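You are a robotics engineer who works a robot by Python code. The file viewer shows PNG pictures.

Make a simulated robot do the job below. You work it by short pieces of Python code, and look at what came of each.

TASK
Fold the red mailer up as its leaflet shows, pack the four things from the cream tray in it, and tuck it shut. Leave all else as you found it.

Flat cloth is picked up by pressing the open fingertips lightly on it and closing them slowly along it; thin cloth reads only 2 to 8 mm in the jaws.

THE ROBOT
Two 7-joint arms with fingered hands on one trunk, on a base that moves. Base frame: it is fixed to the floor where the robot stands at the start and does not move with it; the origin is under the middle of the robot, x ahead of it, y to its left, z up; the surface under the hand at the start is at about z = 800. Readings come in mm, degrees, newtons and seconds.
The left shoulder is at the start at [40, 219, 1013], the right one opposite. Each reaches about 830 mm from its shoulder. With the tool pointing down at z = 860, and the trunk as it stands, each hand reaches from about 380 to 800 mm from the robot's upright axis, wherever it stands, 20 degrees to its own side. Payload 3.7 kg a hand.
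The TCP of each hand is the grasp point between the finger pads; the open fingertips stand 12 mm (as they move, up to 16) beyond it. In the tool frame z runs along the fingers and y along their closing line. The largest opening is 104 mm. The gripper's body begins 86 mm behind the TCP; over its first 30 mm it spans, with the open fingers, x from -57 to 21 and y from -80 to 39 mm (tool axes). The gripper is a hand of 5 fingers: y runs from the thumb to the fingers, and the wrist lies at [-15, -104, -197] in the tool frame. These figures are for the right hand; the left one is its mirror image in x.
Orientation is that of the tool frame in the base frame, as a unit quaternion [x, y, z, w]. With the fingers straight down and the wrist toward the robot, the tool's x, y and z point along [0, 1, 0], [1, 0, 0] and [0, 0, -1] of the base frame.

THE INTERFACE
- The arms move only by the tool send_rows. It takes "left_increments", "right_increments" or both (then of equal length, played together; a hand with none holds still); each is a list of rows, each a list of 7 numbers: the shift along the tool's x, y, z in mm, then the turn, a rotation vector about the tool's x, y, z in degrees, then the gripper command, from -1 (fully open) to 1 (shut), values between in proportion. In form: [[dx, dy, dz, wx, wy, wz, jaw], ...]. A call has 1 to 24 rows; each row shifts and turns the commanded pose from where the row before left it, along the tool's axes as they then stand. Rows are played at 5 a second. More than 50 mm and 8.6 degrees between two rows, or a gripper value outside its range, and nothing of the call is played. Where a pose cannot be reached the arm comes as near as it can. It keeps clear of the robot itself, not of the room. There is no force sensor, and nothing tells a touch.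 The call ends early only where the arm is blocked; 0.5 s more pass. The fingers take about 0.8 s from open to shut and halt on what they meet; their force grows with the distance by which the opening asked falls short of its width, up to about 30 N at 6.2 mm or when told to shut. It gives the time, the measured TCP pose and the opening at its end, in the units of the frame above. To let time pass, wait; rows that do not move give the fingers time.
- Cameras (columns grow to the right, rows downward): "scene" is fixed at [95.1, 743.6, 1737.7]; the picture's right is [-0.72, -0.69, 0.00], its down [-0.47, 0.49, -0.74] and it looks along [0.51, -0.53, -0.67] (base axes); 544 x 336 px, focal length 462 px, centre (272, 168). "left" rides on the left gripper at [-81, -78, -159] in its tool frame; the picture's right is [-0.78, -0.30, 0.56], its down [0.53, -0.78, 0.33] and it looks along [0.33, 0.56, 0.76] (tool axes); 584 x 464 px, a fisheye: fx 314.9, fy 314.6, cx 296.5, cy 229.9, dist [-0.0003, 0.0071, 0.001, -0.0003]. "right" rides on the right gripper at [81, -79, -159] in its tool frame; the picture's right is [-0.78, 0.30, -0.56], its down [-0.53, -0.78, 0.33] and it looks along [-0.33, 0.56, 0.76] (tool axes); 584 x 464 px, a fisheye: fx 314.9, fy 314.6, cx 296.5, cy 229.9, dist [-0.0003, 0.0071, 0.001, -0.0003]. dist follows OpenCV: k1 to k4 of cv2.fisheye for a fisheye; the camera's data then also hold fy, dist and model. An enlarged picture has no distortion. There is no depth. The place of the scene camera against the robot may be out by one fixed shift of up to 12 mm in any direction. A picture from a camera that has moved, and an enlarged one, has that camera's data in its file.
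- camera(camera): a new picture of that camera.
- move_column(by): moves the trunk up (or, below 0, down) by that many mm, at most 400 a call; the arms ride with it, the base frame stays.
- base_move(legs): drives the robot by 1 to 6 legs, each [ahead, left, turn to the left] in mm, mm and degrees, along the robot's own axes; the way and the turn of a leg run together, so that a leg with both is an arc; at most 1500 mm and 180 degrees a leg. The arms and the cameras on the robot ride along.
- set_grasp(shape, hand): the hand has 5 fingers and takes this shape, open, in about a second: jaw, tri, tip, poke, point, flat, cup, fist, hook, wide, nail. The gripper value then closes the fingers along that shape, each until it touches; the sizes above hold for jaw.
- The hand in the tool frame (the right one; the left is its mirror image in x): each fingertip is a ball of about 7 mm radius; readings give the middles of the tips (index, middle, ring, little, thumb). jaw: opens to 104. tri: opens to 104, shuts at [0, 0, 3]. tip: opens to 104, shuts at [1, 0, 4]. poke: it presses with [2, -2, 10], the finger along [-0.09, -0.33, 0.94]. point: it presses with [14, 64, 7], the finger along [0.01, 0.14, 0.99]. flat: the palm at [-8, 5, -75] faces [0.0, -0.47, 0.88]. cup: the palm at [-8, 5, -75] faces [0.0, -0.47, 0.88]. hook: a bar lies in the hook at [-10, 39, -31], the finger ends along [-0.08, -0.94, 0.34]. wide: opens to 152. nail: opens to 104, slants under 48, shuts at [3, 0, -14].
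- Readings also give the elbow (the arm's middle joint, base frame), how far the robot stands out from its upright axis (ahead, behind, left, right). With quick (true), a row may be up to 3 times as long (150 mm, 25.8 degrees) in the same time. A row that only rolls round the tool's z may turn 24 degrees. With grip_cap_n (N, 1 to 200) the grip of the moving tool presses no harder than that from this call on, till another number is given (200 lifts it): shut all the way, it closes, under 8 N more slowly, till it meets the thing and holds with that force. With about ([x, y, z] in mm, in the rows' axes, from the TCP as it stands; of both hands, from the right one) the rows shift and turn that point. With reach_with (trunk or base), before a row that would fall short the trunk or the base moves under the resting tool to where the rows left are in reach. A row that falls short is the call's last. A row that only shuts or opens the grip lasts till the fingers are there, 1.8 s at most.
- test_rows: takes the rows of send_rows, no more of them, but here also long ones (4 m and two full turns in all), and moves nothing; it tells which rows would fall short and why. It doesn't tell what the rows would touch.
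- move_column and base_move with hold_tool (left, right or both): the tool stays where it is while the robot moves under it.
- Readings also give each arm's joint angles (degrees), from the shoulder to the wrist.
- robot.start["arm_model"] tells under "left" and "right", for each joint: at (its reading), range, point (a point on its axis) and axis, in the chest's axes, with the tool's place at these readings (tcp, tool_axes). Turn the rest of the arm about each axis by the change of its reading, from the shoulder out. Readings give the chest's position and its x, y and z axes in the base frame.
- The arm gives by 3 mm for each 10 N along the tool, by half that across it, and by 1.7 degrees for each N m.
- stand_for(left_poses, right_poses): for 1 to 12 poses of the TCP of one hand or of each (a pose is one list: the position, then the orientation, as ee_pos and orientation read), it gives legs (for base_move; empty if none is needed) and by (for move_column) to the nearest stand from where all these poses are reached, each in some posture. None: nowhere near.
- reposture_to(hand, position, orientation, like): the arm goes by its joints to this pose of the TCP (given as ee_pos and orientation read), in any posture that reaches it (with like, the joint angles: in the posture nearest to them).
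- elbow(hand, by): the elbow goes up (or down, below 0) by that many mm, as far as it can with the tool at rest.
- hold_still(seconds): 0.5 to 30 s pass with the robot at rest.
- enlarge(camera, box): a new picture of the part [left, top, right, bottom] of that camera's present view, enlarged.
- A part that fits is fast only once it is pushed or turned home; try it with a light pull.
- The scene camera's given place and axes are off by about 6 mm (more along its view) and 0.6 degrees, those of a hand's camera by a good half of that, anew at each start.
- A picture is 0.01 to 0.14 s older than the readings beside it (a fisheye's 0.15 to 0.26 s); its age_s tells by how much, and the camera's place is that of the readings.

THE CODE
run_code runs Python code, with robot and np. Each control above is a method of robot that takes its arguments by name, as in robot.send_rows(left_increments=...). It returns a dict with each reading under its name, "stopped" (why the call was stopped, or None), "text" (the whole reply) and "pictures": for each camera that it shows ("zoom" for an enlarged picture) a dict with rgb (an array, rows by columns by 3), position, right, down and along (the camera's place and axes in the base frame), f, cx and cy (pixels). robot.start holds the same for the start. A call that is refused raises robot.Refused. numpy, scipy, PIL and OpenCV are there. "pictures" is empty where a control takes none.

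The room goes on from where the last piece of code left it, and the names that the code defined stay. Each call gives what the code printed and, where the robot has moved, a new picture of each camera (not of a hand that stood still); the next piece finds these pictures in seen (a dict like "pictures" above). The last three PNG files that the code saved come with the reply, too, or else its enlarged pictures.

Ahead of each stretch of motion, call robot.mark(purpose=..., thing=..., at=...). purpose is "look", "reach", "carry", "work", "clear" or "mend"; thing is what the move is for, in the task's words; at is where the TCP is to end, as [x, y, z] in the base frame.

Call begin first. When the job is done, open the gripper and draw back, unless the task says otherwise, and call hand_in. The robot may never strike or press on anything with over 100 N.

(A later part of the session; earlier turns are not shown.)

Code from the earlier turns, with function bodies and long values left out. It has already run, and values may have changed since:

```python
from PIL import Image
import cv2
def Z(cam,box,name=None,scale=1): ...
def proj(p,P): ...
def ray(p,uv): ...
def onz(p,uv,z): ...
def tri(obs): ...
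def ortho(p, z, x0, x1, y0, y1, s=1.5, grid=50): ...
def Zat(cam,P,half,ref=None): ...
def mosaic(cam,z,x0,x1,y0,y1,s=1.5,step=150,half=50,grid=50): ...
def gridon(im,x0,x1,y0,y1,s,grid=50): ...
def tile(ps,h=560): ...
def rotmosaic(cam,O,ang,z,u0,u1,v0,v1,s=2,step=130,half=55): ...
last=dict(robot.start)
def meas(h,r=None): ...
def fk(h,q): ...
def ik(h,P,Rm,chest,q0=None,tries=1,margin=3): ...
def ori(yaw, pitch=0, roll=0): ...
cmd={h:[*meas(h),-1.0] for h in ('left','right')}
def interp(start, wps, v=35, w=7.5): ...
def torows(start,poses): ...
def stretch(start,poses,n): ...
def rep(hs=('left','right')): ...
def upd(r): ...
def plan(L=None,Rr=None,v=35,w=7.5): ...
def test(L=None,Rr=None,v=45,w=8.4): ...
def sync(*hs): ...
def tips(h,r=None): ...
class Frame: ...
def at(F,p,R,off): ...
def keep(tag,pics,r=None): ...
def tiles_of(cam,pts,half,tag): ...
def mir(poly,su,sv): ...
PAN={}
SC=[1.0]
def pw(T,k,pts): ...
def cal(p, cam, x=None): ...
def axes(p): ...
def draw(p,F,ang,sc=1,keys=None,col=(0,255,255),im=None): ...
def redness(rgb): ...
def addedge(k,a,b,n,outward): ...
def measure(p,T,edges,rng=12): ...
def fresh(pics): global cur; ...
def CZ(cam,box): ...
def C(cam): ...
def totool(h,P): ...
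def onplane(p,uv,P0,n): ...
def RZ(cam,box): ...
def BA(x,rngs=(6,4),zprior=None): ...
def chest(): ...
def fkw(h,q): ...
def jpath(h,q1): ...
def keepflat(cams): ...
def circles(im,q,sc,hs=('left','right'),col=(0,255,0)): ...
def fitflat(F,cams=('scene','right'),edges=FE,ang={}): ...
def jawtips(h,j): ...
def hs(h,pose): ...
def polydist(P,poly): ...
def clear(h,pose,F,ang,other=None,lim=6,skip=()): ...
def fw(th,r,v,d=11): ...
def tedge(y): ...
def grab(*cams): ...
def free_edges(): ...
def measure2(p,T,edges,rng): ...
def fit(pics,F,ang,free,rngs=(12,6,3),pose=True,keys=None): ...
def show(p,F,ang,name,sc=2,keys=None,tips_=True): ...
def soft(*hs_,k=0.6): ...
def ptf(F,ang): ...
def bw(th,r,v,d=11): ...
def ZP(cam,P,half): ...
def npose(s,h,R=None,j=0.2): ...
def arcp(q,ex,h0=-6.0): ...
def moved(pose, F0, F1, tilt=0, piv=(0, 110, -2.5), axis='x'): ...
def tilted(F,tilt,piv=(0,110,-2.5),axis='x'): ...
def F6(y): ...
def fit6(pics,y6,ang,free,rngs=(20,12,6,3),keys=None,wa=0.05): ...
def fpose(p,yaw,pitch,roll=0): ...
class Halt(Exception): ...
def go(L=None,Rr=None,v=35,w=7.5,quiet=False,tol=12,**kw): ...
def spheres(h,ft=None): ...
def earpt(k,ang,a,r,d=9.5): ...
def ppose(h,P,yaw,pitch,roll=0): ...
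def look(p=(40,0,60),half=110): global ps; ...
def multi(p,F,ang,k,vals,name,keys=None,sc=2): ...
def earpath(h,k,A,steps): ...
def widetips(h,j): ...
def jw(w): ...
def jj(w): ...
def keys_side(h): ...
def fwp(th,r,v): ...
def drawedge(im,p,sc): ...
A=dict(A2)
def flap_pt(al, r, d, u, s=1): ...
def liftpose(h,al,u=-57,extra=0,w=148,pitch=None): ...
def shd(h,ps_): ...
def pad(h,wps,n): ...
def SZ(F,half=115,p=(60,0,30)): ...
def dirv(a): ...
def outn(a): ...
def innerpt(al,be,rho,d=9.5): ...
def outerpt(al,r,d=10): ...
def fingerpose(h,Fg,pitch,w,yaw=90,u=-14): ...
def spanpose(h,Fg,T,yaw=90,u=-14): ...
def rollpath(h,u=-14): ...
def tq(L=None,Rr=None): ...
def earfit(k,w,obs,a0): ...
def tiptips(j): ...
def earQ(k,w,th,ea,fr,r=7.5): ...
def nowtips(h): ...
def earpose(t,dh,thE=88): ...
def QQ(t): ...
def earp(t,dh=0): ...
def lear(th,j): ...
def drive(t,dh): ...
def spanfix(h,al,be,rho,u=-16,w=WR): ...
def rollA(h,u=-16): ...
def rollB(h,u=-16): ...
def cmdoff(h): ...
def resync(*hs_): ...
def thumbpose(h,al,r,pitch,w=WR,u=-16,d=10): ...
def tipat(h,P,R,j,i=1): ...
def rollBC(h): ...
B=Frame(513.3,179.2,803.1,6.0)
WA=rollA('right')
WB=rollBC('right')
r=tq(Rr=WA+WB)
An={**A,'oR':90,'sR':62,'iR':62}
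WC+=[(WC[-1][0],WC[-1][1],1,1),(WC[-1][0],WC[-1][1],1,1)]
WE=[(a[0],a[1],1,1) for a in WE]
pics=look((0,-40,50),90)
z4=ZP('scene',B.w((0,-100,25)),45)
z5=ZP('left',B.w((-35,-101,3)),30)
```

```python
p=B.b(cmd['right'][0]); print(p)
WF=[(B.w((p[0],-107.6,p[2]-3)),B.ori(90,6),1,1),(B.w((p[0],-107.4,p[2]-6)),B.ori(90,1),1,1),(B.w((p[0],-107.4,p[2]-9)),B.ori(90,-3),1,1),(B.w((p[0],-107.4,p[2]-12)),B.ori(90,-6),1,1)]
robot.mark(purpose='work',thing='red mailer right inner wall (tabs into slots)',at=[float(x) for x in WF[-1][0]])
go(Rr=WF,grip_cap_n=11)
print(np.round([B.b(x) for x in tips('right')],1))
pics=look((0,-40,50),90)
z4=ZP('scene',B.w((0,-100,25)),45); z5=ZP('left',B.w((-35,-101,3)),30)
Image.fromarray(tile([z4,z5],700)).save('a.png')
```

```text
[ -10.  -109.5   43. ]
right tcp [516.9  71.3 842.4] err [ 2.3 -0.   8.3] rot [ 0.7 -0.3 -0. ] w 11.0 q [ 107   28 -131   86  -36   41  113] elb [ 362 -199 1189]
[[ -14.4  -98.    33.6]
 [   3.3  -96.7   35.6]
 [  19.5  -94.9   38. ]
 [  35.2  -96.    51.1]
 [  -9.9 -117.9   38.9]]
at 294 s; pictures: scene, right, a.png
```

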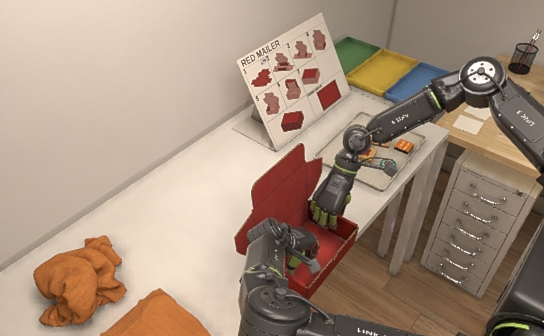

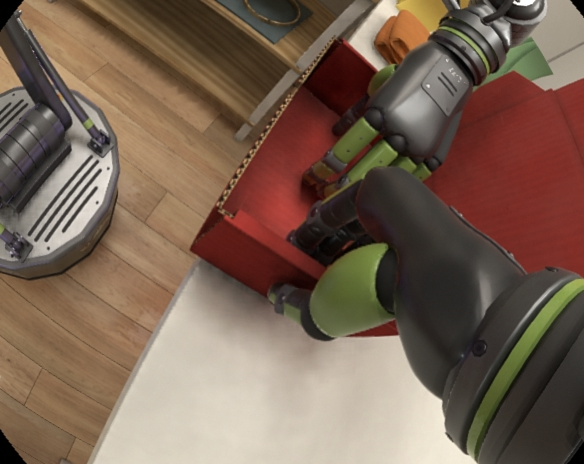

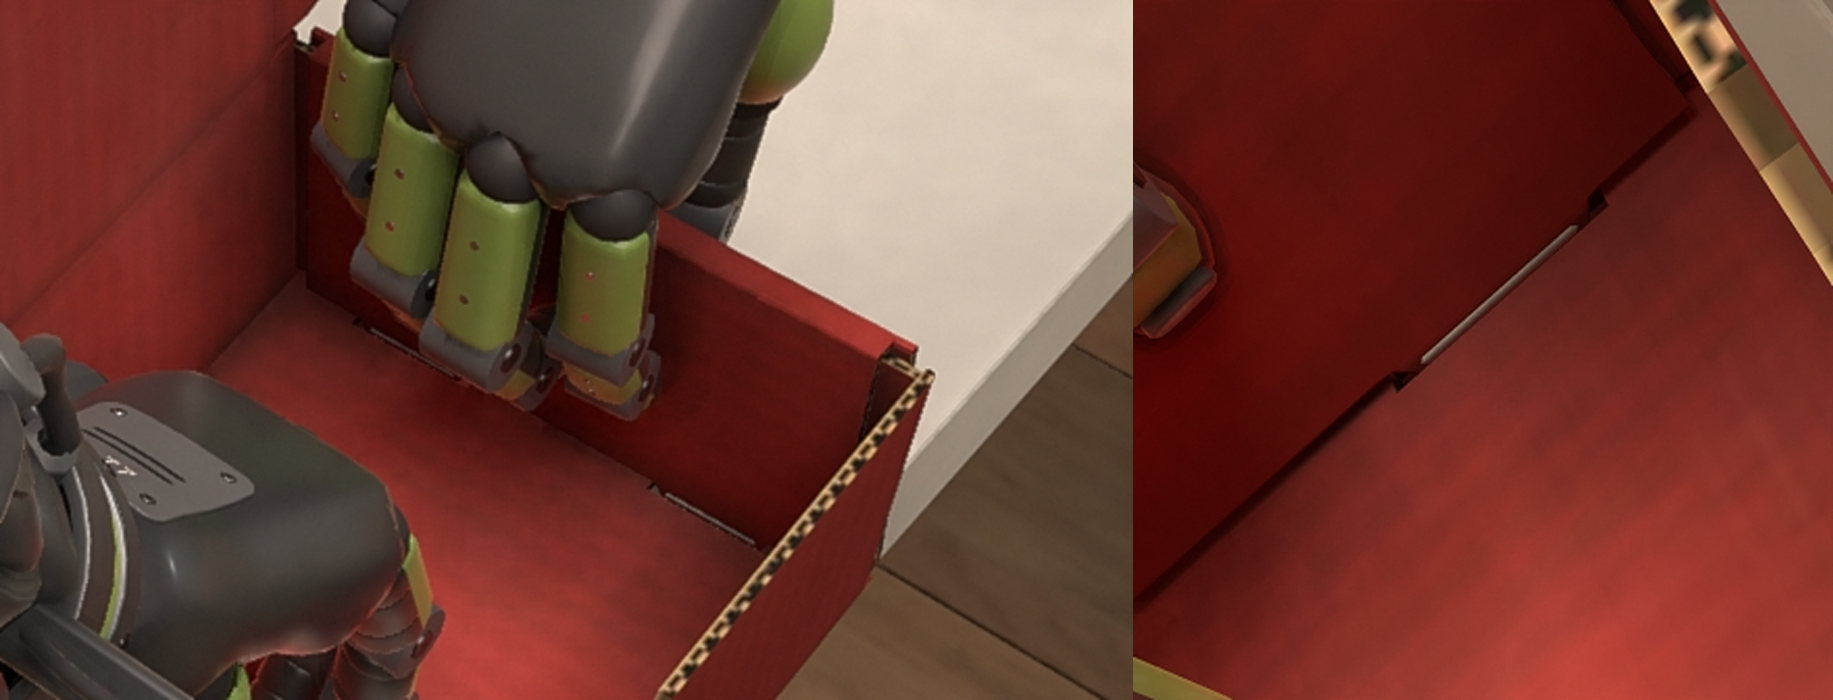

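```python
p=B.b(cmd['right'][0]); R1_=B.ori(90,0); j=jw(32)
wr=[(B.w((p[0],-106.5,p[2]+7)),B.ori(90,-5),jw(32),2),(B.w((p[0],-107,90)),B.ori(90,-2),j,2),tipat('right',(4,-104,92),R1_,j)+(1,),tipat('right',(4,-104,82),R1_,j)+(1,),tipat('right',(4,-104,76),R1_,j)+(1,)]
robot.mark(purpose='work',thing='red mailer right inner wall (press its top down)',at=[float(x) for x in wr[-1][0]])
go(Rr=wr)
print(np.round([B.b(x) for x in tips('right')],1))
pics=look((0,-40,50),90)
z4=ZP('scene',B.w((0,-100,25)),45); z5=ZP('left',B.w((-35,-101,3)),30)
Image.fromarray(tile([z4,z5],700)).save('a.png')
```

```text
right tcp [520.5  53.5 886.2] err [0.9 1.3 3.1] rot [ 0.4 -0.4 -0. ] w 33.6 q [ 109   35 -127   87  -33   46  109] elb [ 351 -233 1194]
[[ -11.2 -103.    79.2]
 [   4.4 -104.3   80.3]
 [  20.9 -101.5   82.2]
 [  36.6  -99.6   96.1]
 [  -6.7 -149.6   79.4]]
at 296 s; pictures: scene, right, a.png
```

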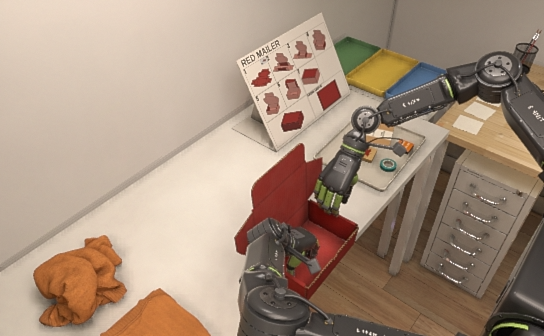

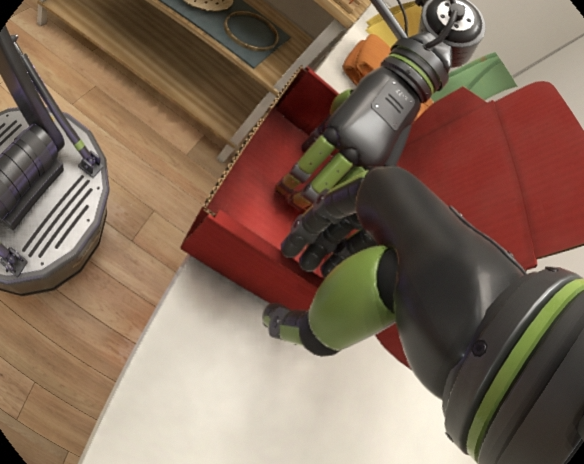

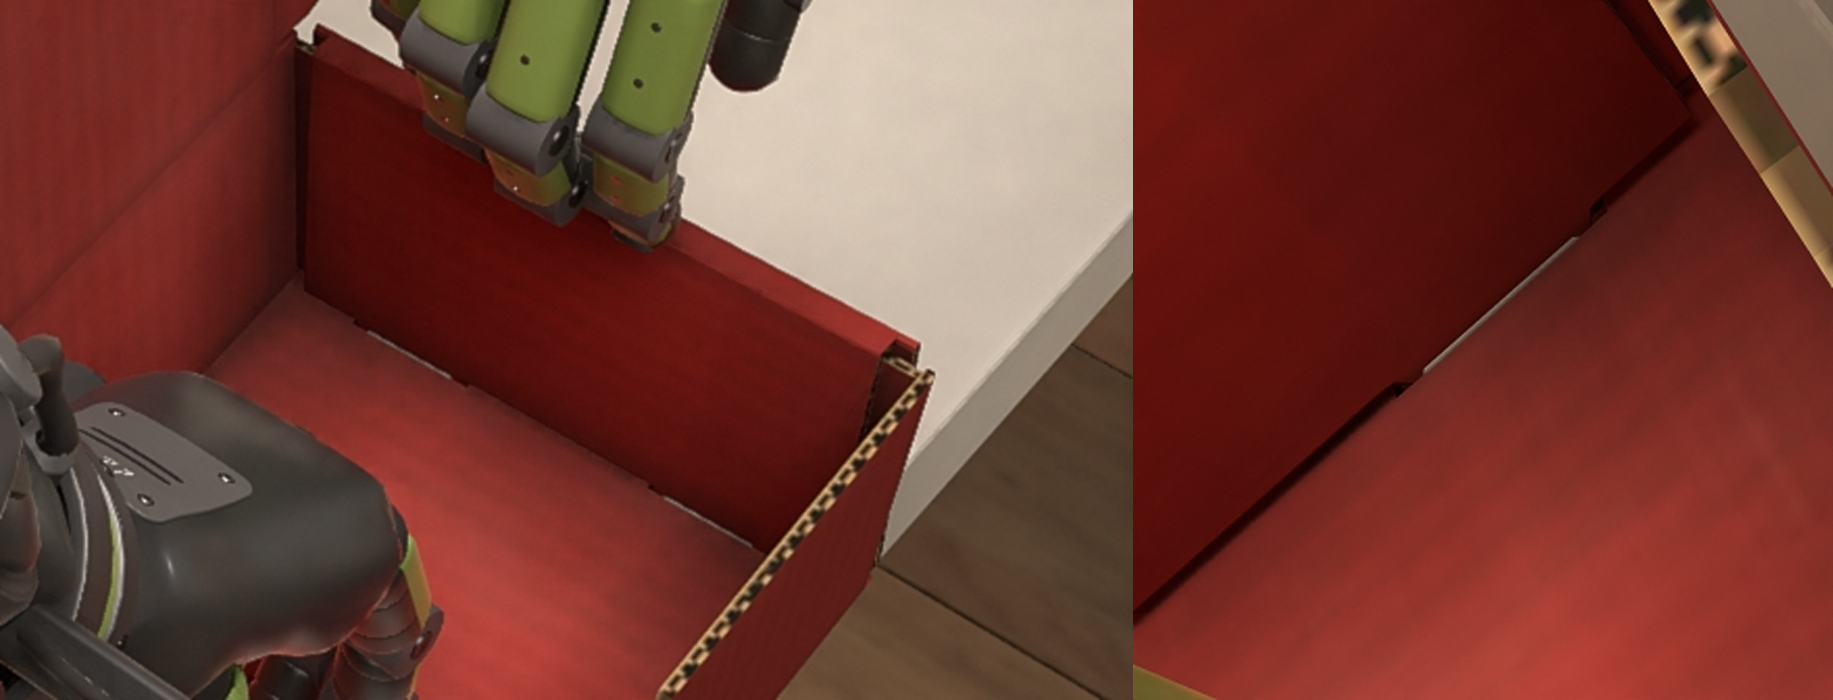

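```python
z=CZ('scene',[232,10,352,150]); Image.fromarray(z['rgb']).resize((z['rgb'].shape[1]*3,z['rgb'].shape[0]*3),Image.BICUBIC).save('a.png'); print(z['rgb'].shape)
z=CZ('scene',[245,55,345,145]); Image.fromarray(z['rgb']).resize((z['rgb'].shape[1]*3,z['rgb'].shape[0]*3),Image.BICUBIC).save('b.png')
```

```text
(336, 544, 3)
at 296 s; pictures: a.png, b.png
```

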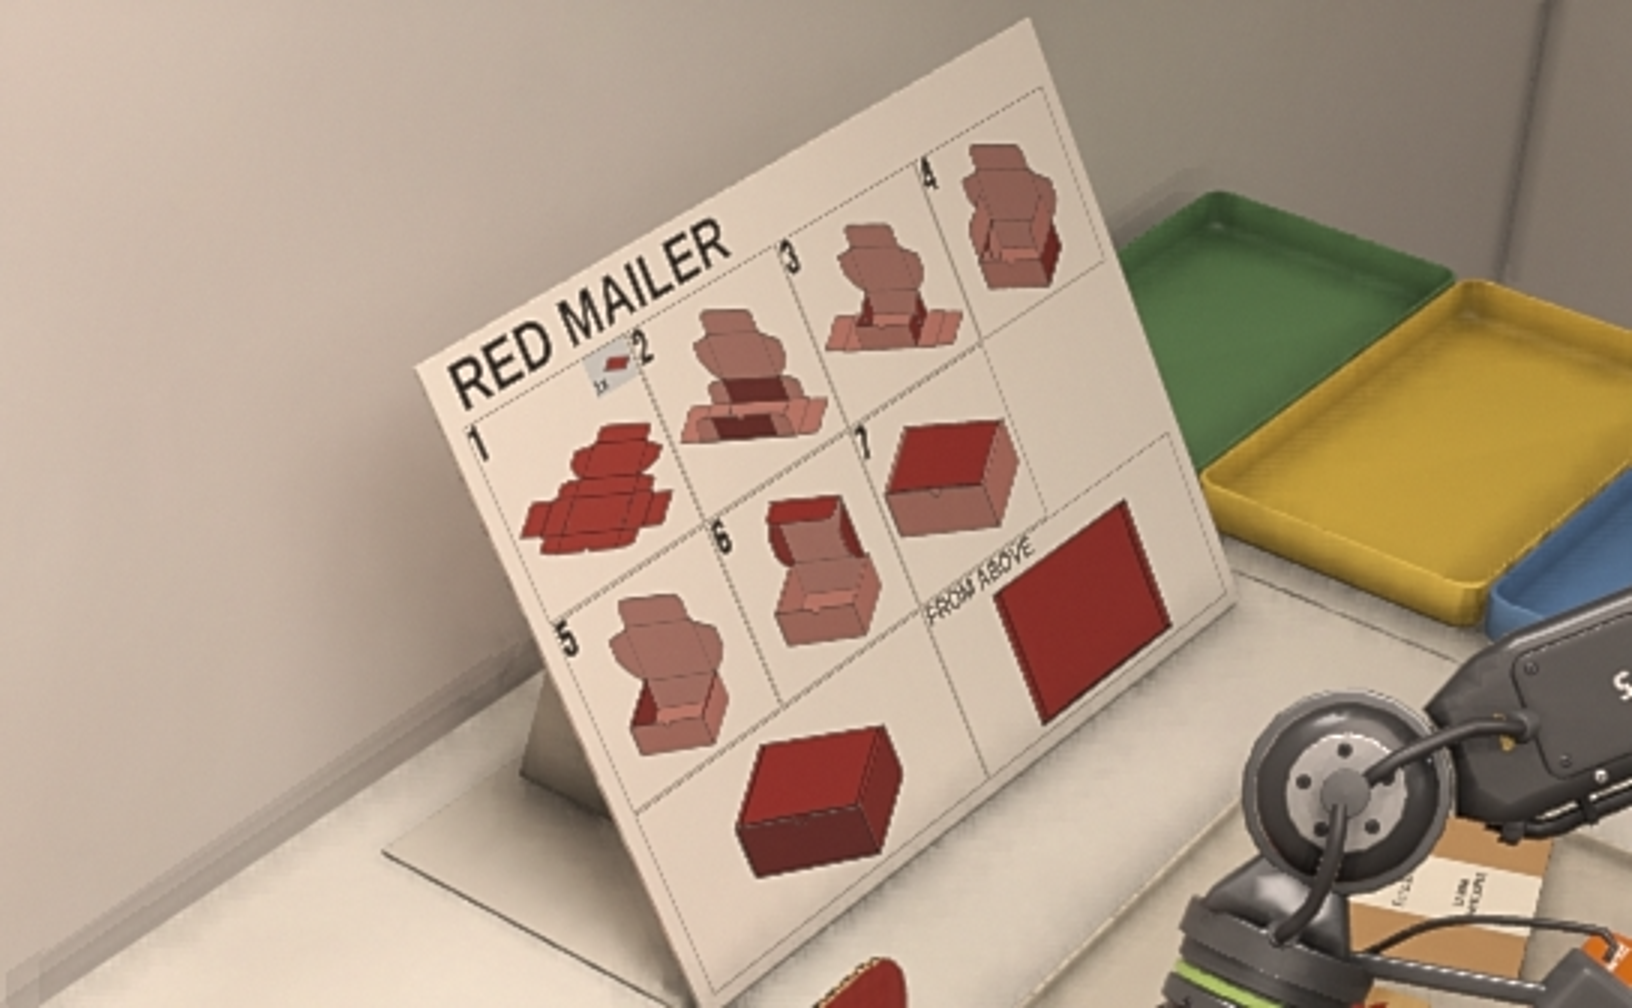

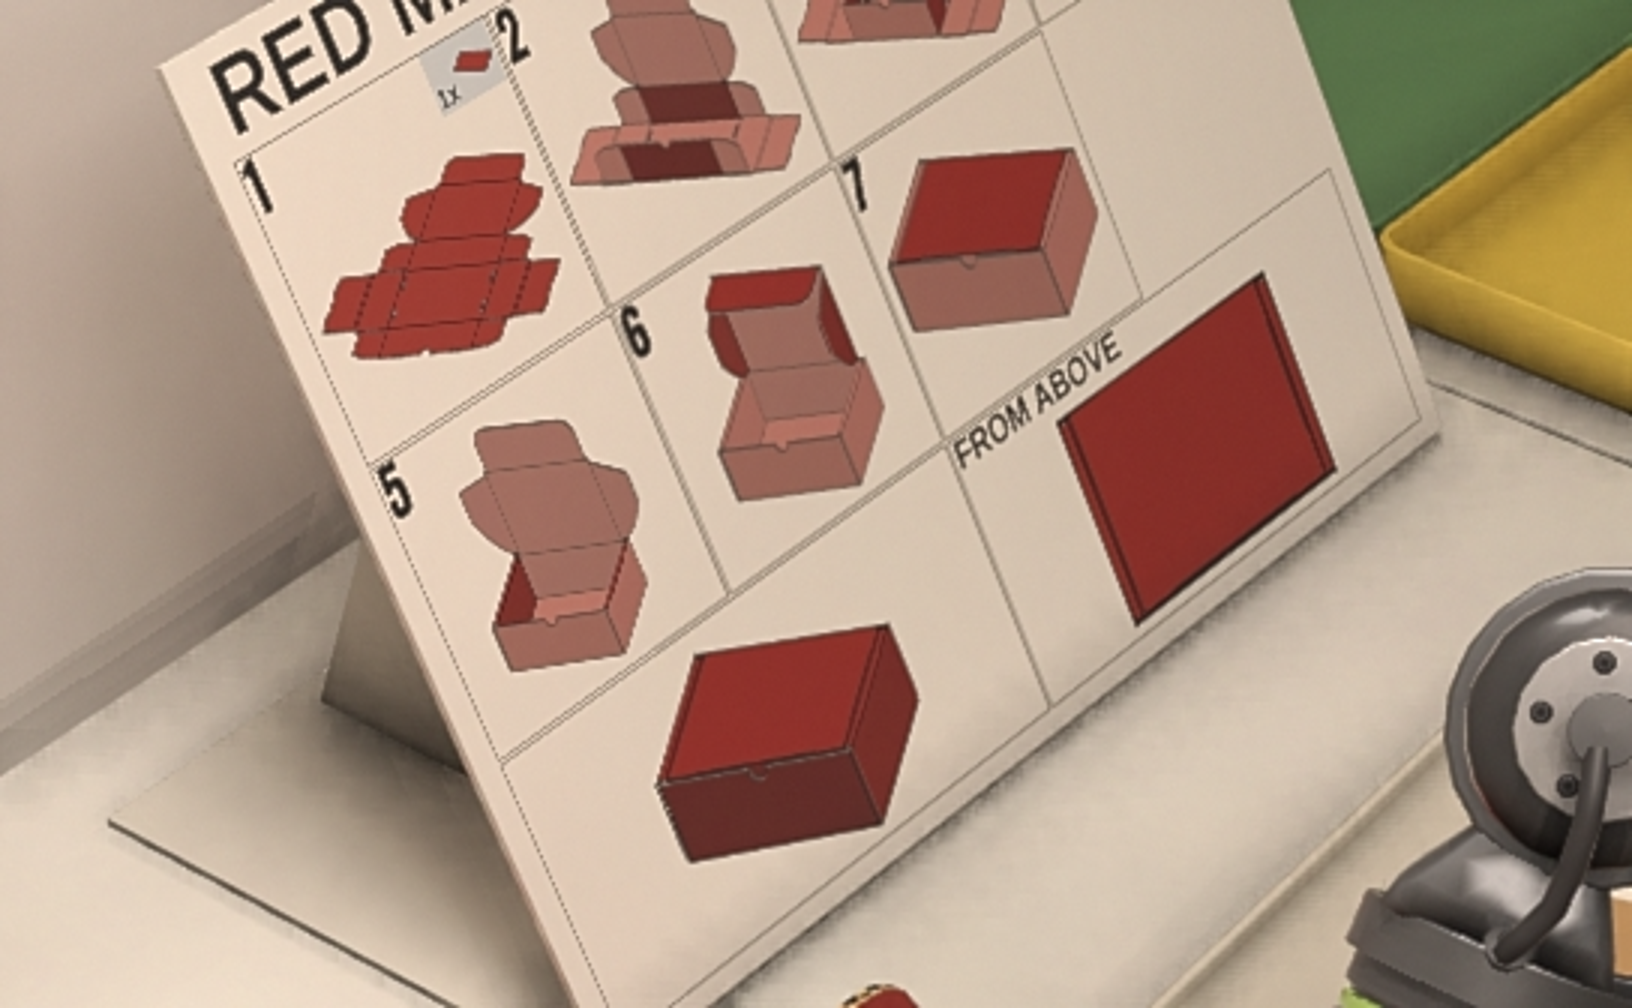

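```python
resync('right','left')
A.update({'oR':90,'sR':86,'iR':93,'eFR':90,'eBR':90})
pics=look((30,0,100),120)
B2,A2=fit(pics,B,A,['B','lid','dR','tuck'],rngs=(6,4,3),keys=['floor','B','lid','tuck','dL','dR','oR','F'])
show(pics[0],B2,A2,'a.png',sc=2)
```

```text
pose [513.8 179.8   5.6] {'B': (84.7, 7), 'lid': (1.5, 0), 'dR': (5.9, 21), 'tuck': (-0.7, 31)} n 114 med 0.37
at 296 s; pictures: scene, a.png
```

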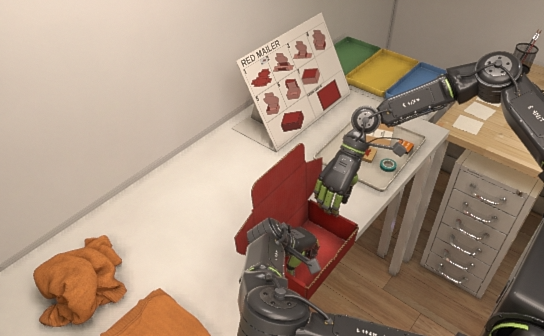

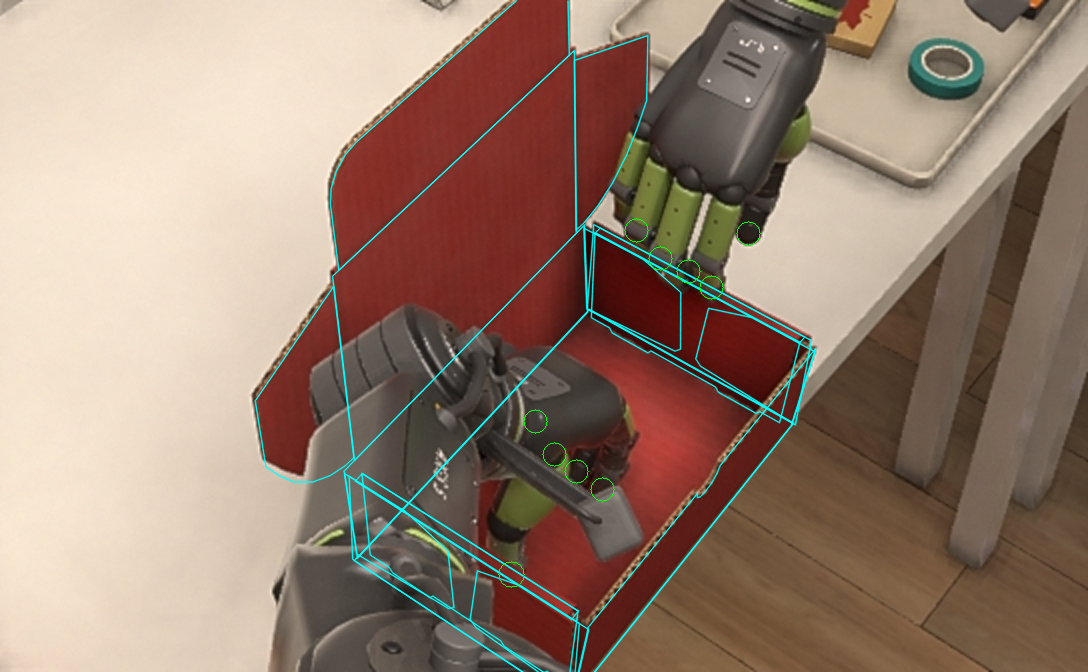

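```python
B=B2; A.update({'B':85.2,'lid':0.7,'dR':6,'tuck':0,'dL':1})
WD_=47
def dustpose(h,psi,r,lam=0,w=WD_,d=10.5,x=69,yaw=0):
    s=1 if h=='left' else -1; k='dL' if s==1 else 'dR'
    T=ptf(B,{**A,'lid':A['lid']+lam,k:psi}); P=pw(T,k,[[141.2+x/SC[0],s*(100.7+r/SC[0]),-d]])[0]
    R=B.ori(-s*yaw,0,-s*85); j=jw(w); return (P-R.apply(widetips(h,j)[4]),R,j)
ST=[(6,52,0,8),(20,52,3,6),(35,51,6,3),(50,50,7,0),(65,49,6,0),(80,48,4,0),(95,48,2,0),(110,48,0,0),(122,48,0,0)]
def dust_stroke(h): return [dustpose(h,p,r,l,yaw=y) for p,r,l,y in ST]
preD=dustpose('right',6,52,d=20,yaw=10); outD=dustpose('right',6,84,d=24,yaw=10)
wr=[(cmd['right'][0]+B.R.apply([0,-12,14]),cmd['right'][1],jw(36),1),(B.w((-2,-175,122)),B.ori(62,0,28),jw(WD_)),(B.w((50,-205,138)),B.ori(32,0,62),jw(WD_)),outD,preD]
for a in interp(cmd['right'],wr): print(np.round(B.b(a[0])),round(shd('right',a)),clear('right',a,B,A,cmd['left'],lim=10))
for (p,r,l,y),a in zip(ST,dust_stroke('right')): print(p,np.round(B.b(a[0])),clear('right',a,B,{**A,'dR':p,'lid':A['lid']+l},cmd['left'],lim=5))
CL=[(135,46,40),(146,44,32),(155,43,24),(163,42,17)]
def dust_close(h): return [dustpose(h,p,r,0,w=w)+(1,) for p,r,w in CL]
for (p,r,w),a in zip(CL,dust_close('right')): print(p,np.round(B.b(a[0])),clear('right',a,B,{**A,'dR':p},cmd['left'],lim=5))
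print(tq(Rr=wr),tq(Rr=wr+dust_stroke('right')+dust_close('right')))
```

```text
[  -6. -139.   95.] 474 
[  -6. -145.   99.] 482 
[  -5. -151.  104.] 490 
[  -4. -157.  108.] 497 dR/palm61:3
[  -3. -163.  113.] 504 dR/palm61:-2
[  -3. -169.  117.] 510 dR/little37:-3
[  -2. -175.  122.] 516 dR/little36:0
[   5. -179.  124.] 526 dR/ring26:-3
[  13. -184.  127.] 536 dR/middle16:-3
[  20. -188.  129.] 544 dR/middle15:-1
[  28. -192.  131.] 551 dR/middle13:5
[  35. -196.  133.] 557 dR/index3:8
[  43. -201.  136.] 561 
[  50. -205.  138.] 564 
[  65. -201.  138.] 569 
[  80. -196.  138.] 572 
[  96. -192.  138.] 575 
[ 111. -187.  138.] 576 
[ 126. -183.  138.] 577 
[ 125. -150.  138.] 568 dR/thumb42:8
6 [ 116. -150.  139.] dR/thumb41:-2
20 [  99. -151.  139.] dR/thumb40:-0
35 [  83. -148.  139.] dR/thumb40:0
50 [  71. -142.  138.] dR/thumb40:0
65 [  64. -132.  138.] dR/thumb40:0
80 [  61. -120.  139.] dR/thumb40:-0
95 [  60. -108.  141.] lid/index0:5 dR/thumb40:-0
110 [ 63. -95. 143.] lid/index0:4 dR/thumb40:0
122 [ 65. -85. 142.] dR/thumb40:0
135 [ 68. -77. 142.] dR/thumb40:0
146 [ 71. -71. 142.] lid/index0:4 dR/thumb40:0
155 [ 72. -68. 141.] lid/index0:2 dR/thumb40:-0
163 [ 74. -65. 141.] lid/index0:0 dR/thumb40:-0
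('every row is in reach', 17) ('every row is in reach', 30)
at 296 s; pictures: scene
```

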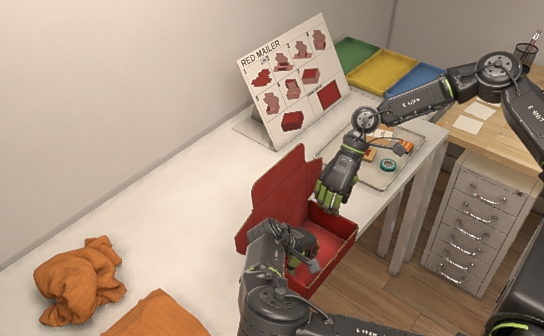

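```python
wr=[(cmd['right'][0]+B.R.apply([-2,-14,14]),cmd['right'][1],jw(36),1),(B.w((-12,-195,114)),B.ori(76,0,10),jw(WD_)),(B.w((12,-222,132)),B.ori(50,0,42),jw(WD_)),(B.w((78,-208,138)),B.ori(24,0,70),jw(WD_)),outD,preD]
cl=[clear('right',a,B,A,cmd['left'],lim=7) for a in interp(cmd['right'],wr)]; print(cl)
S_=dust_stroke('right'); r=tq(Rr=wr+S_); print(r)
if 'every' in r[0] and not any(cl):
    robot.mark(purpose='reach',thing='red mailer right dust flap',at=[float(x) for x in preD[0]])
    go(Rr=wr)
    pics=look((60,-60,130),90); show(pics[0],B,A,'a.png',sc=2)
```

```text
['', '', '', '', '', '', '', '', '', '', '', '', '', '', '', '', '', '', '', '']
('every row is in reach', 27)
right tcp [653.5  43.6 940.6] err [ 0.2  1.1 -0.6] rot [ 0.3 -0.  -0. ] w 46.4 q [  78   37 -106   52   22   52  149] elb [ 345 -243 1064]
at 301 s; pictures: scene, right, a.png
```

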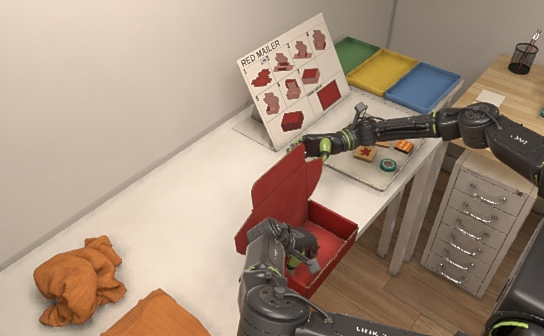

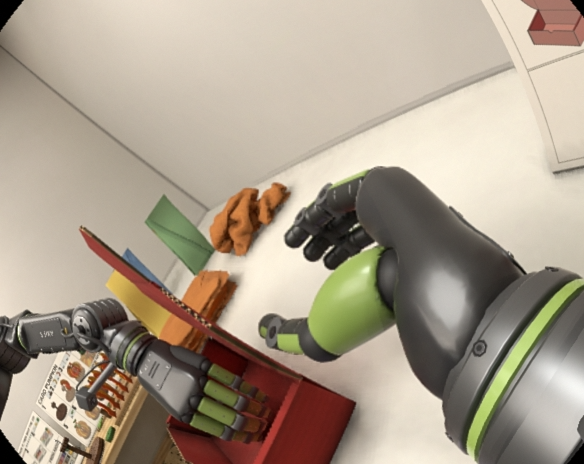

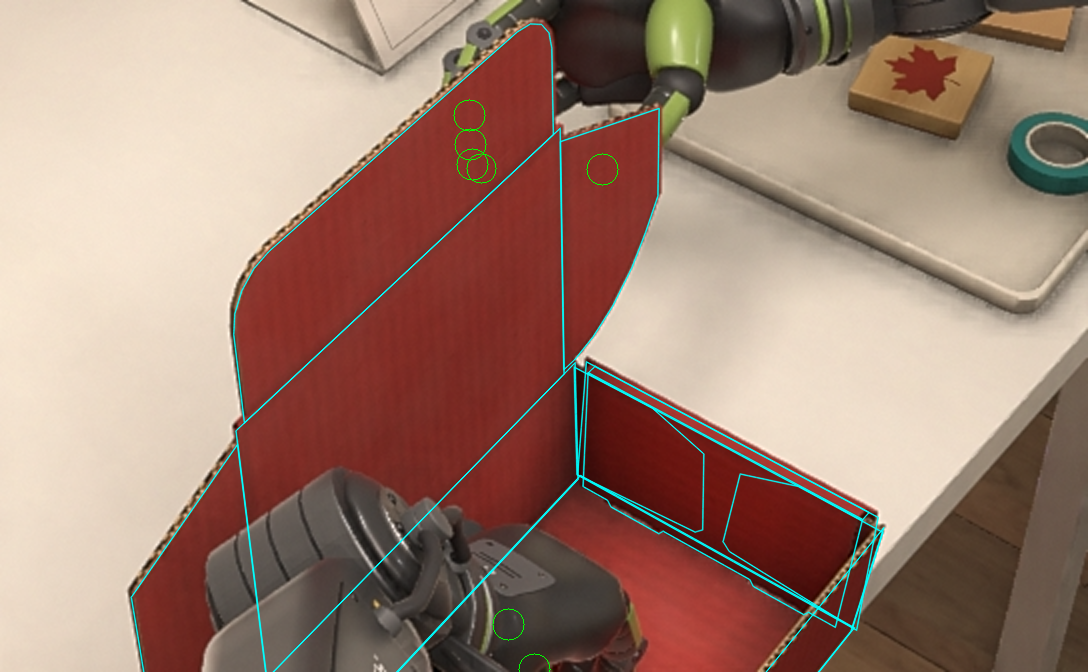

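```python
r=tq(Rr=S_+dust_close('right')); print(r)
robot.mark(purpose='work',thing='red mailer right dust flap',at=[float(x) for x in S_[-1][0]])
go(Rr=S_)
pics=look((60,-60,130),90); An={**A,'dR':122}; show(pics[0],B,An,'a.png',sc=2); show(pics[1],B,An,'b.png',sc=2)
```

```text
('every row is in reach', 13)
right tcp [587.  101.6 943. ] err [-0.1  0.3 -2.5] rot [0.3 0.1 0.1] w 50.0 q [ 68  49 -91  89  33  18 127] elb [ 300 -297 1039]
at 304 s; pictures: scene, right, a.png, b.png
```

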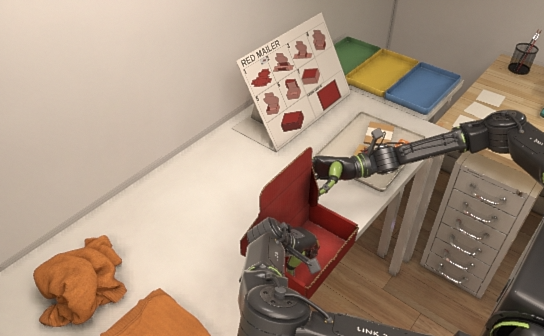

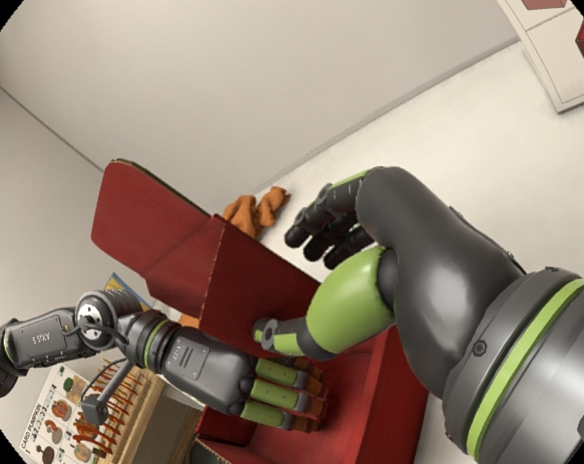

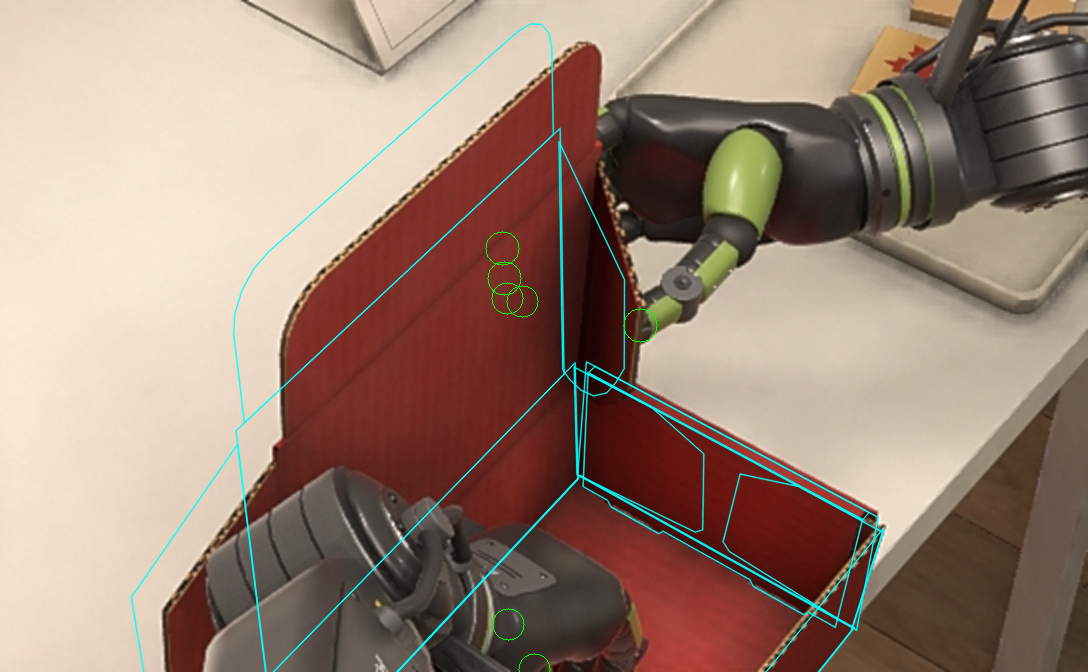

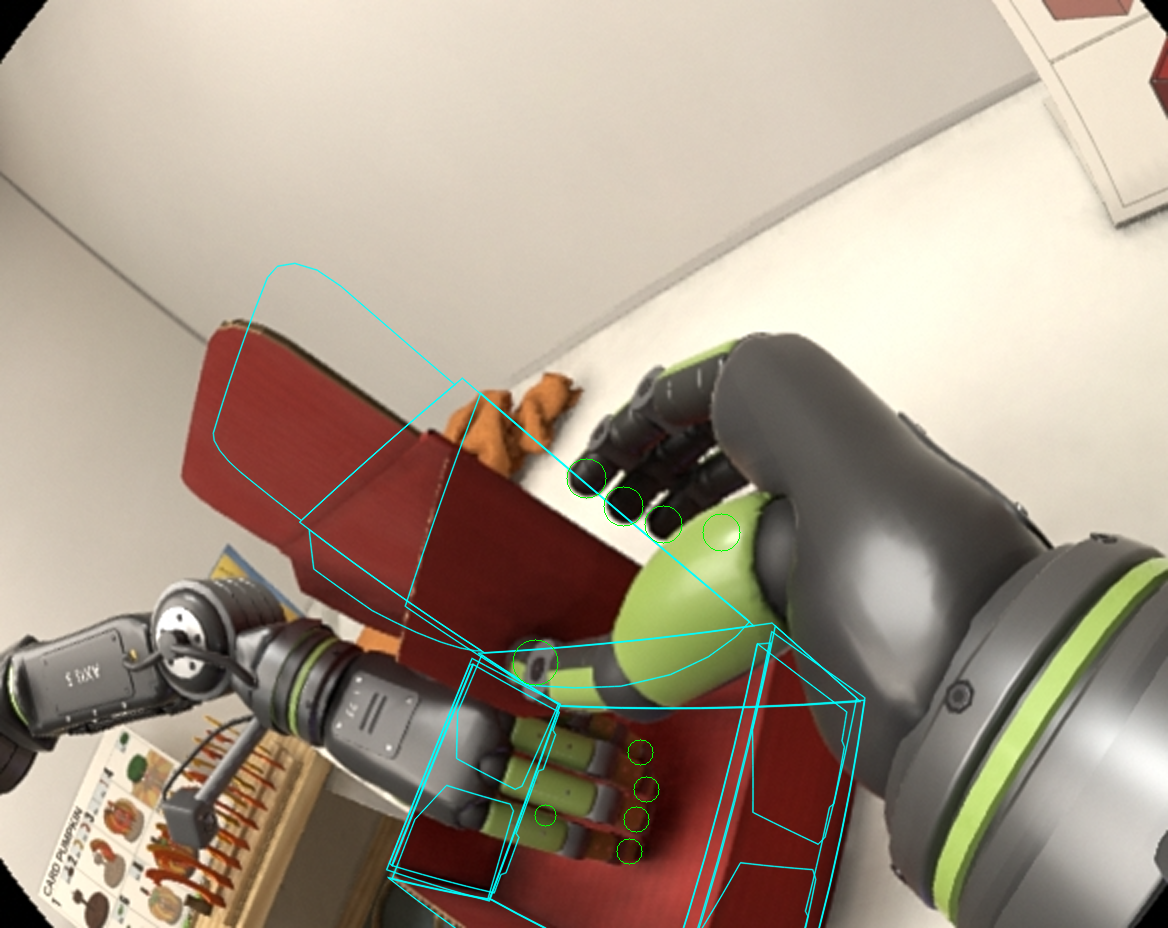

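```python
print(A)
for h in ['left','right']:
    print(h, np.round(B.b(cmd[h][0]),1), cmd[h][2])
print(last.keys())
```

```text
{'F': 85.5, 'eFL': 90, 'eFR': 90, 'B': 85.2, 'dR': 6, 'lid': 0.7, 'dL': 1, 'tuck': 0, 'eBR': 90, 'eBL': 90, 'oL': 90, 'iL': 93, 'sL': 86, 'oR': 90, 'sR': 86, 'iR': 93}
left [-9.  37.5  2.8] 0.21052631578947367
right [ 65.2 -85.2 142.4] 0.381578947368421
dict_keys(['stopped', 'text', 't', 'left_ee_pos', 'left_orientation', 'left_grip_width', 'left_shape', 'left_fingertips', 'left_joint angles', 'left_elbow', 'right_ee_pos', 'right_orientation', 'right_grip_width', 'right_shape', 'right_fingertips', 'right_joint angles', 'right_elbow', 'trunk travel left (down, up)', 'robot x, y, heading', 'stands out', 'chest position', 'chest axes', 'pictures', 'arm_model', "left joints allow a turn about the tool's z of", "right joints allow a turn about the tool's z of", 'right hand out of reach, approached as far as the arm can'])
at 304 s; pictures: none, as the robot has not moved
```

```python
print(ST,CL,WD_,SC)
pics=look((100,0,130),170)
for p,n in zip(pics,['a.png','b.png','c.png']):
    Image.fromarray(cv2.resize(p['rgb'],None,fx=1.6,fy=1.6,interpolation=cv2.INTER_CUBIC) if n!='a.png' else p['rgb']).save(n)
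print(tq(Rr=dust_close('right')))
for w in dust_close('right'): print(np.round(B.b(w[0]),1),round(w[2],3))
for k,v in PAN.items(): print(k,v[0],np.round(v[1],1),v[2],np.round(v[3],1).tolist())
```

```text
[(6, 52, 0, 8), (20, 52, 3, 6), (35, 51, 6, 3), (50, 50, 7, 0), (65, 49, 6, 0), (80, 48, 4, 0), (95, 48, 2, 0), (110, 48, 0, 0), (122, 48, 0, 0)] [(135, 46, 40), (146, 44, 32), (155, 43, 24), (163, 42, 17)] 47 [np.float64(0.988056358597468)]
('every row is in reach', 4)
[ 68.1 -76.8 142. ] 0.474
[ 70.7 -71.4 141.5] 0.579
[ 72.4 -67.6 141.1] 0.684
[ 74.2 -65.1 140.7] 0.776
Traceback (most recent call last):
  File "code152", line 8, in <module>
    for k,v in PAN.items(): print(k,v[0],np.round(v[1],1),v[2],np.round(v[3],1).tolist())
                                         ~~~~~~~~^^^^^^^^
TypeError: unsupported operand type(s) for *: 'NoneType' and 'float'
at 304 s; pictures: scene, a.png, b.png, c.png
```

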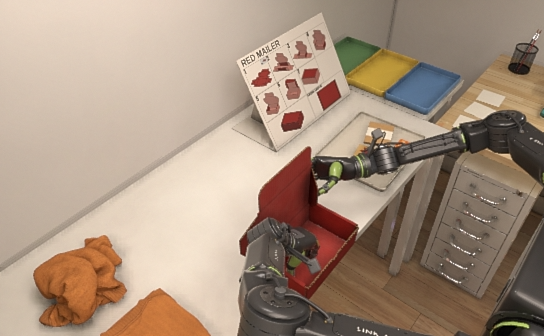

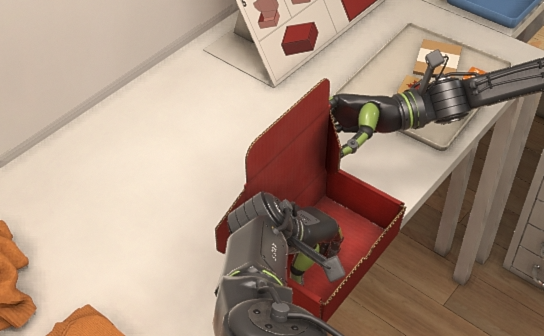

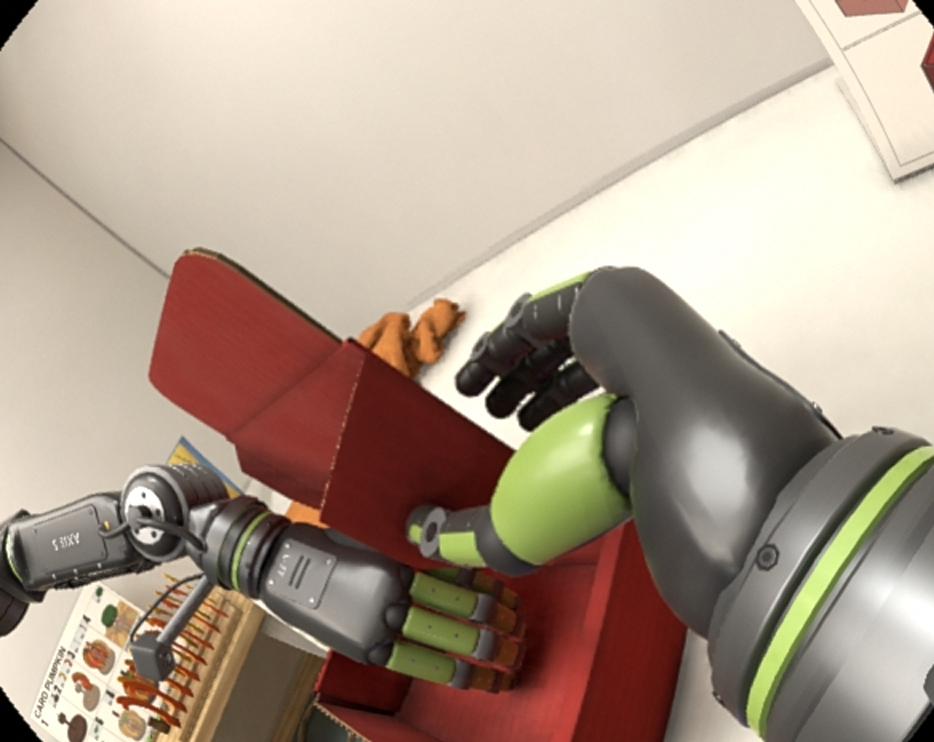

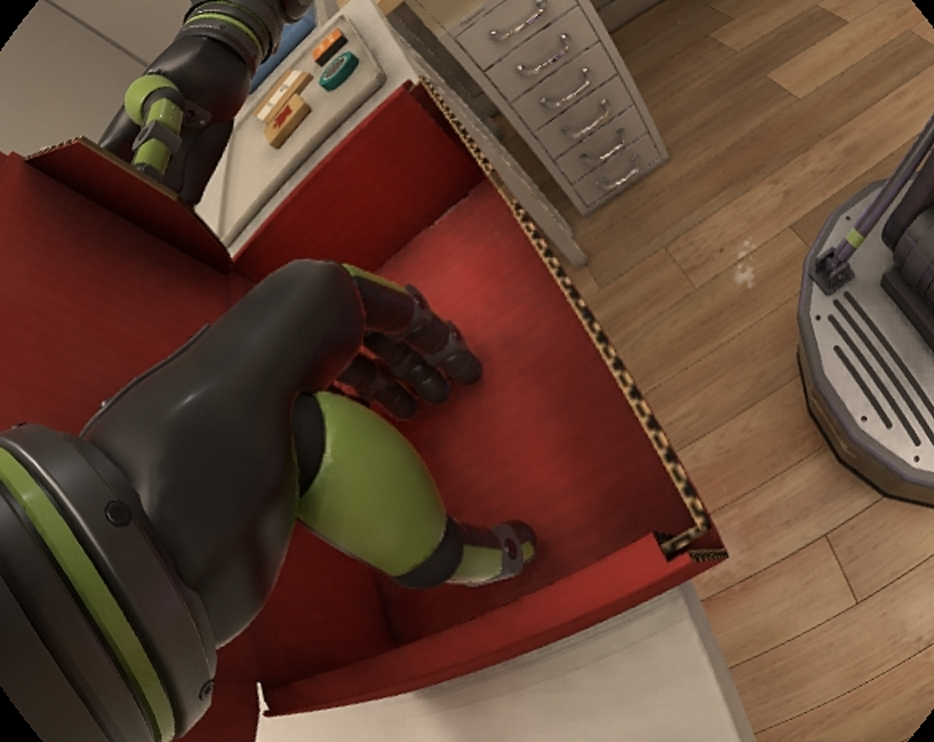

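```python
z=CZ('scene',[232,8,360,152]); Image.fromarray(cv2.resize(z['rgb'],None,fx=2,fy=2,interpolation=cv2.INTER_CUBIC)).save('a.png')
for k,v in PAN.items(): print(k,v[:3],np.round(v[3],1).tolist())
A2={**A,'lid':13,'dR':112}
F2,A2=fit(pics,B,A2,['lid','dR','tuck','dL','B'],keys=['floor','B','lid','tuck','dL','dR','oR','F'])
show(pics[1],F2,A2,'b.png'); show(pics[0],F2,A2,'c.png')
```

```text
floor (None, None, None) [[-69.7, -111.3], [-69.7, 111.3], [69.7, 111.3], [69.7, -111.3]]
F ('floor', (-69.7, 0), (0, 1)) [[-69.7, -109.0], [-69.7, 109.0], [-141.2, 109.0], [-141.2, 11.0], [-135.7, 9.5], [-131.7, 5.5], [-130.2, 0.0], [-131.7, -5.5], [-135.7, -9.5], [-141.2, -11.0], [-141.2, -109.0]]
B ('floor', (69.7, 0), (0, -1)) [[69.7, -109.0], [69.7, 109.0], [141.2, 109.0], [141.2, -109.0]]
lid ('B', (141.2, 0), (0, -1)) [[141.2, -100.7], [141.2, 100.7], [276.5, 100.7], [276.5, -100.7]]
tuck ('lid', (276.5, 0), (0, -1)) [[276.5, -96.0], [276.5, 96.0], [319.5, 96.0], [327.9, 94.3], [335.1, 89.6], [339.8, 82.4], [341.5, 74.0], [341.5, -74.0], [339.8, -82.4], [335.1, -89.6], [327.9, -94.3], [319.5, -96.0]]
eFL ('F', (0, 109), (1, 0)) [[-72.8, 109.0], [-72.8, 170.5], [-76.5, 174.3], [-123.0, 174.3], [-136.0, 148.5], [-138.7, 109.0]]
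eBL ('B', (0, 109), (1, 0)) [[72.8, 109.0], [72.8, 170.5], [76.5, 174.3], [123.0, 174.3], [136.0, 148.5], [138.7, 109.0]]
dL ('lid', (0, 100.7), (1, 0)) [[143.8, 100.7], [144.5, 108.0], [149.0, 120.0], [157.5, 133.0], [171.0, 146.0], [185.0, 155.0], [200.0, 163.0], [247.7, 163.0], [269.7, 100.7]]
oL ('floor', (0, 111.3), (1, 0)) [[-71.0, 111.3], [-71.0, 184.3], [71.0, 184.3], [71.0, 111.3]]
sL ('oL', (0, 184.3), (1, 0)) [[-66.7, 184.3], [-66.7, 190.0], [66.7, 190.0], [66.7, 184.3]]
iL ('sL', (0, 190), (1, 0)) [[-66.7, 190.0], [-64.0, 260.5], [-51.0, 260.5], [-49.0, 263.5], [-24.0, 263.5], [-22.0, 260.5], [22.0, 260.5], [24.0, 263.5], [49.0, 263.5], [51.0, 260.5], [64.0, 260.5], [66.7, 190.0]]
eFR ('F', (0, -109), (-1, 0)) [[-72.8, -109.0], [-72.8, -170.5], [-76.5, -174.3], [-123.0, -174.3], [-136.0, -148.5], [-138.7, -109.0]]
eBR ('B', (0, -109), (-1, 0)) [[72.8, -109.0], [72.8, -170.5], [76.5, -174.3], [123.0, -174.3], [136.0, -148.5], [138.7, -109.0]]
dR ('lid', (0, -100.7), (-1, 0)) [[143.8, -100.7], [144.5, -108.0], [149.0, -120.0], [157.5, -133.0], [171.0, -146.0], [185.0, -155.0], [200.0, -163.0], [247.7, -163.0], [269.7, -100.7]]
oR ('floor', (0, -111.3), (-1, 0)) [[-71.0, -111.3], [-71.0, -184.3], [71.0, -184.3], [71.0, -111.3]]
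sR ('oR', (0, -184.3), (-1, 0)) [[-66.7, -184.3], [-66.7, -190.0], [66.7, -190.0], [66.7, -184.3]]
iR ('sR', (0, -190), (-1, 0)) [[-66.7, -190.0], [-64.0, -260.5], [-51.0, -260.5], [-49.0, -263.5], [-24.0, -263.5], [-22.0, -260.5], [22.0, -260.5], [24.0, -263.5], [49.0, -263.5], [51.0, -260.5], [64.0, -260.5], [66.7, -190.0]]
pose [516.6 179.4   6.5] {'lid': (-0.1, 6), 'dR': (129.1, 9), 'tuck': (0.9, 16), 'dL': (-2.3, 15), 'B': (92.1, 7)} n 94 med 0.28
at 304 s; pictures: a.png, b.png, c.png
```

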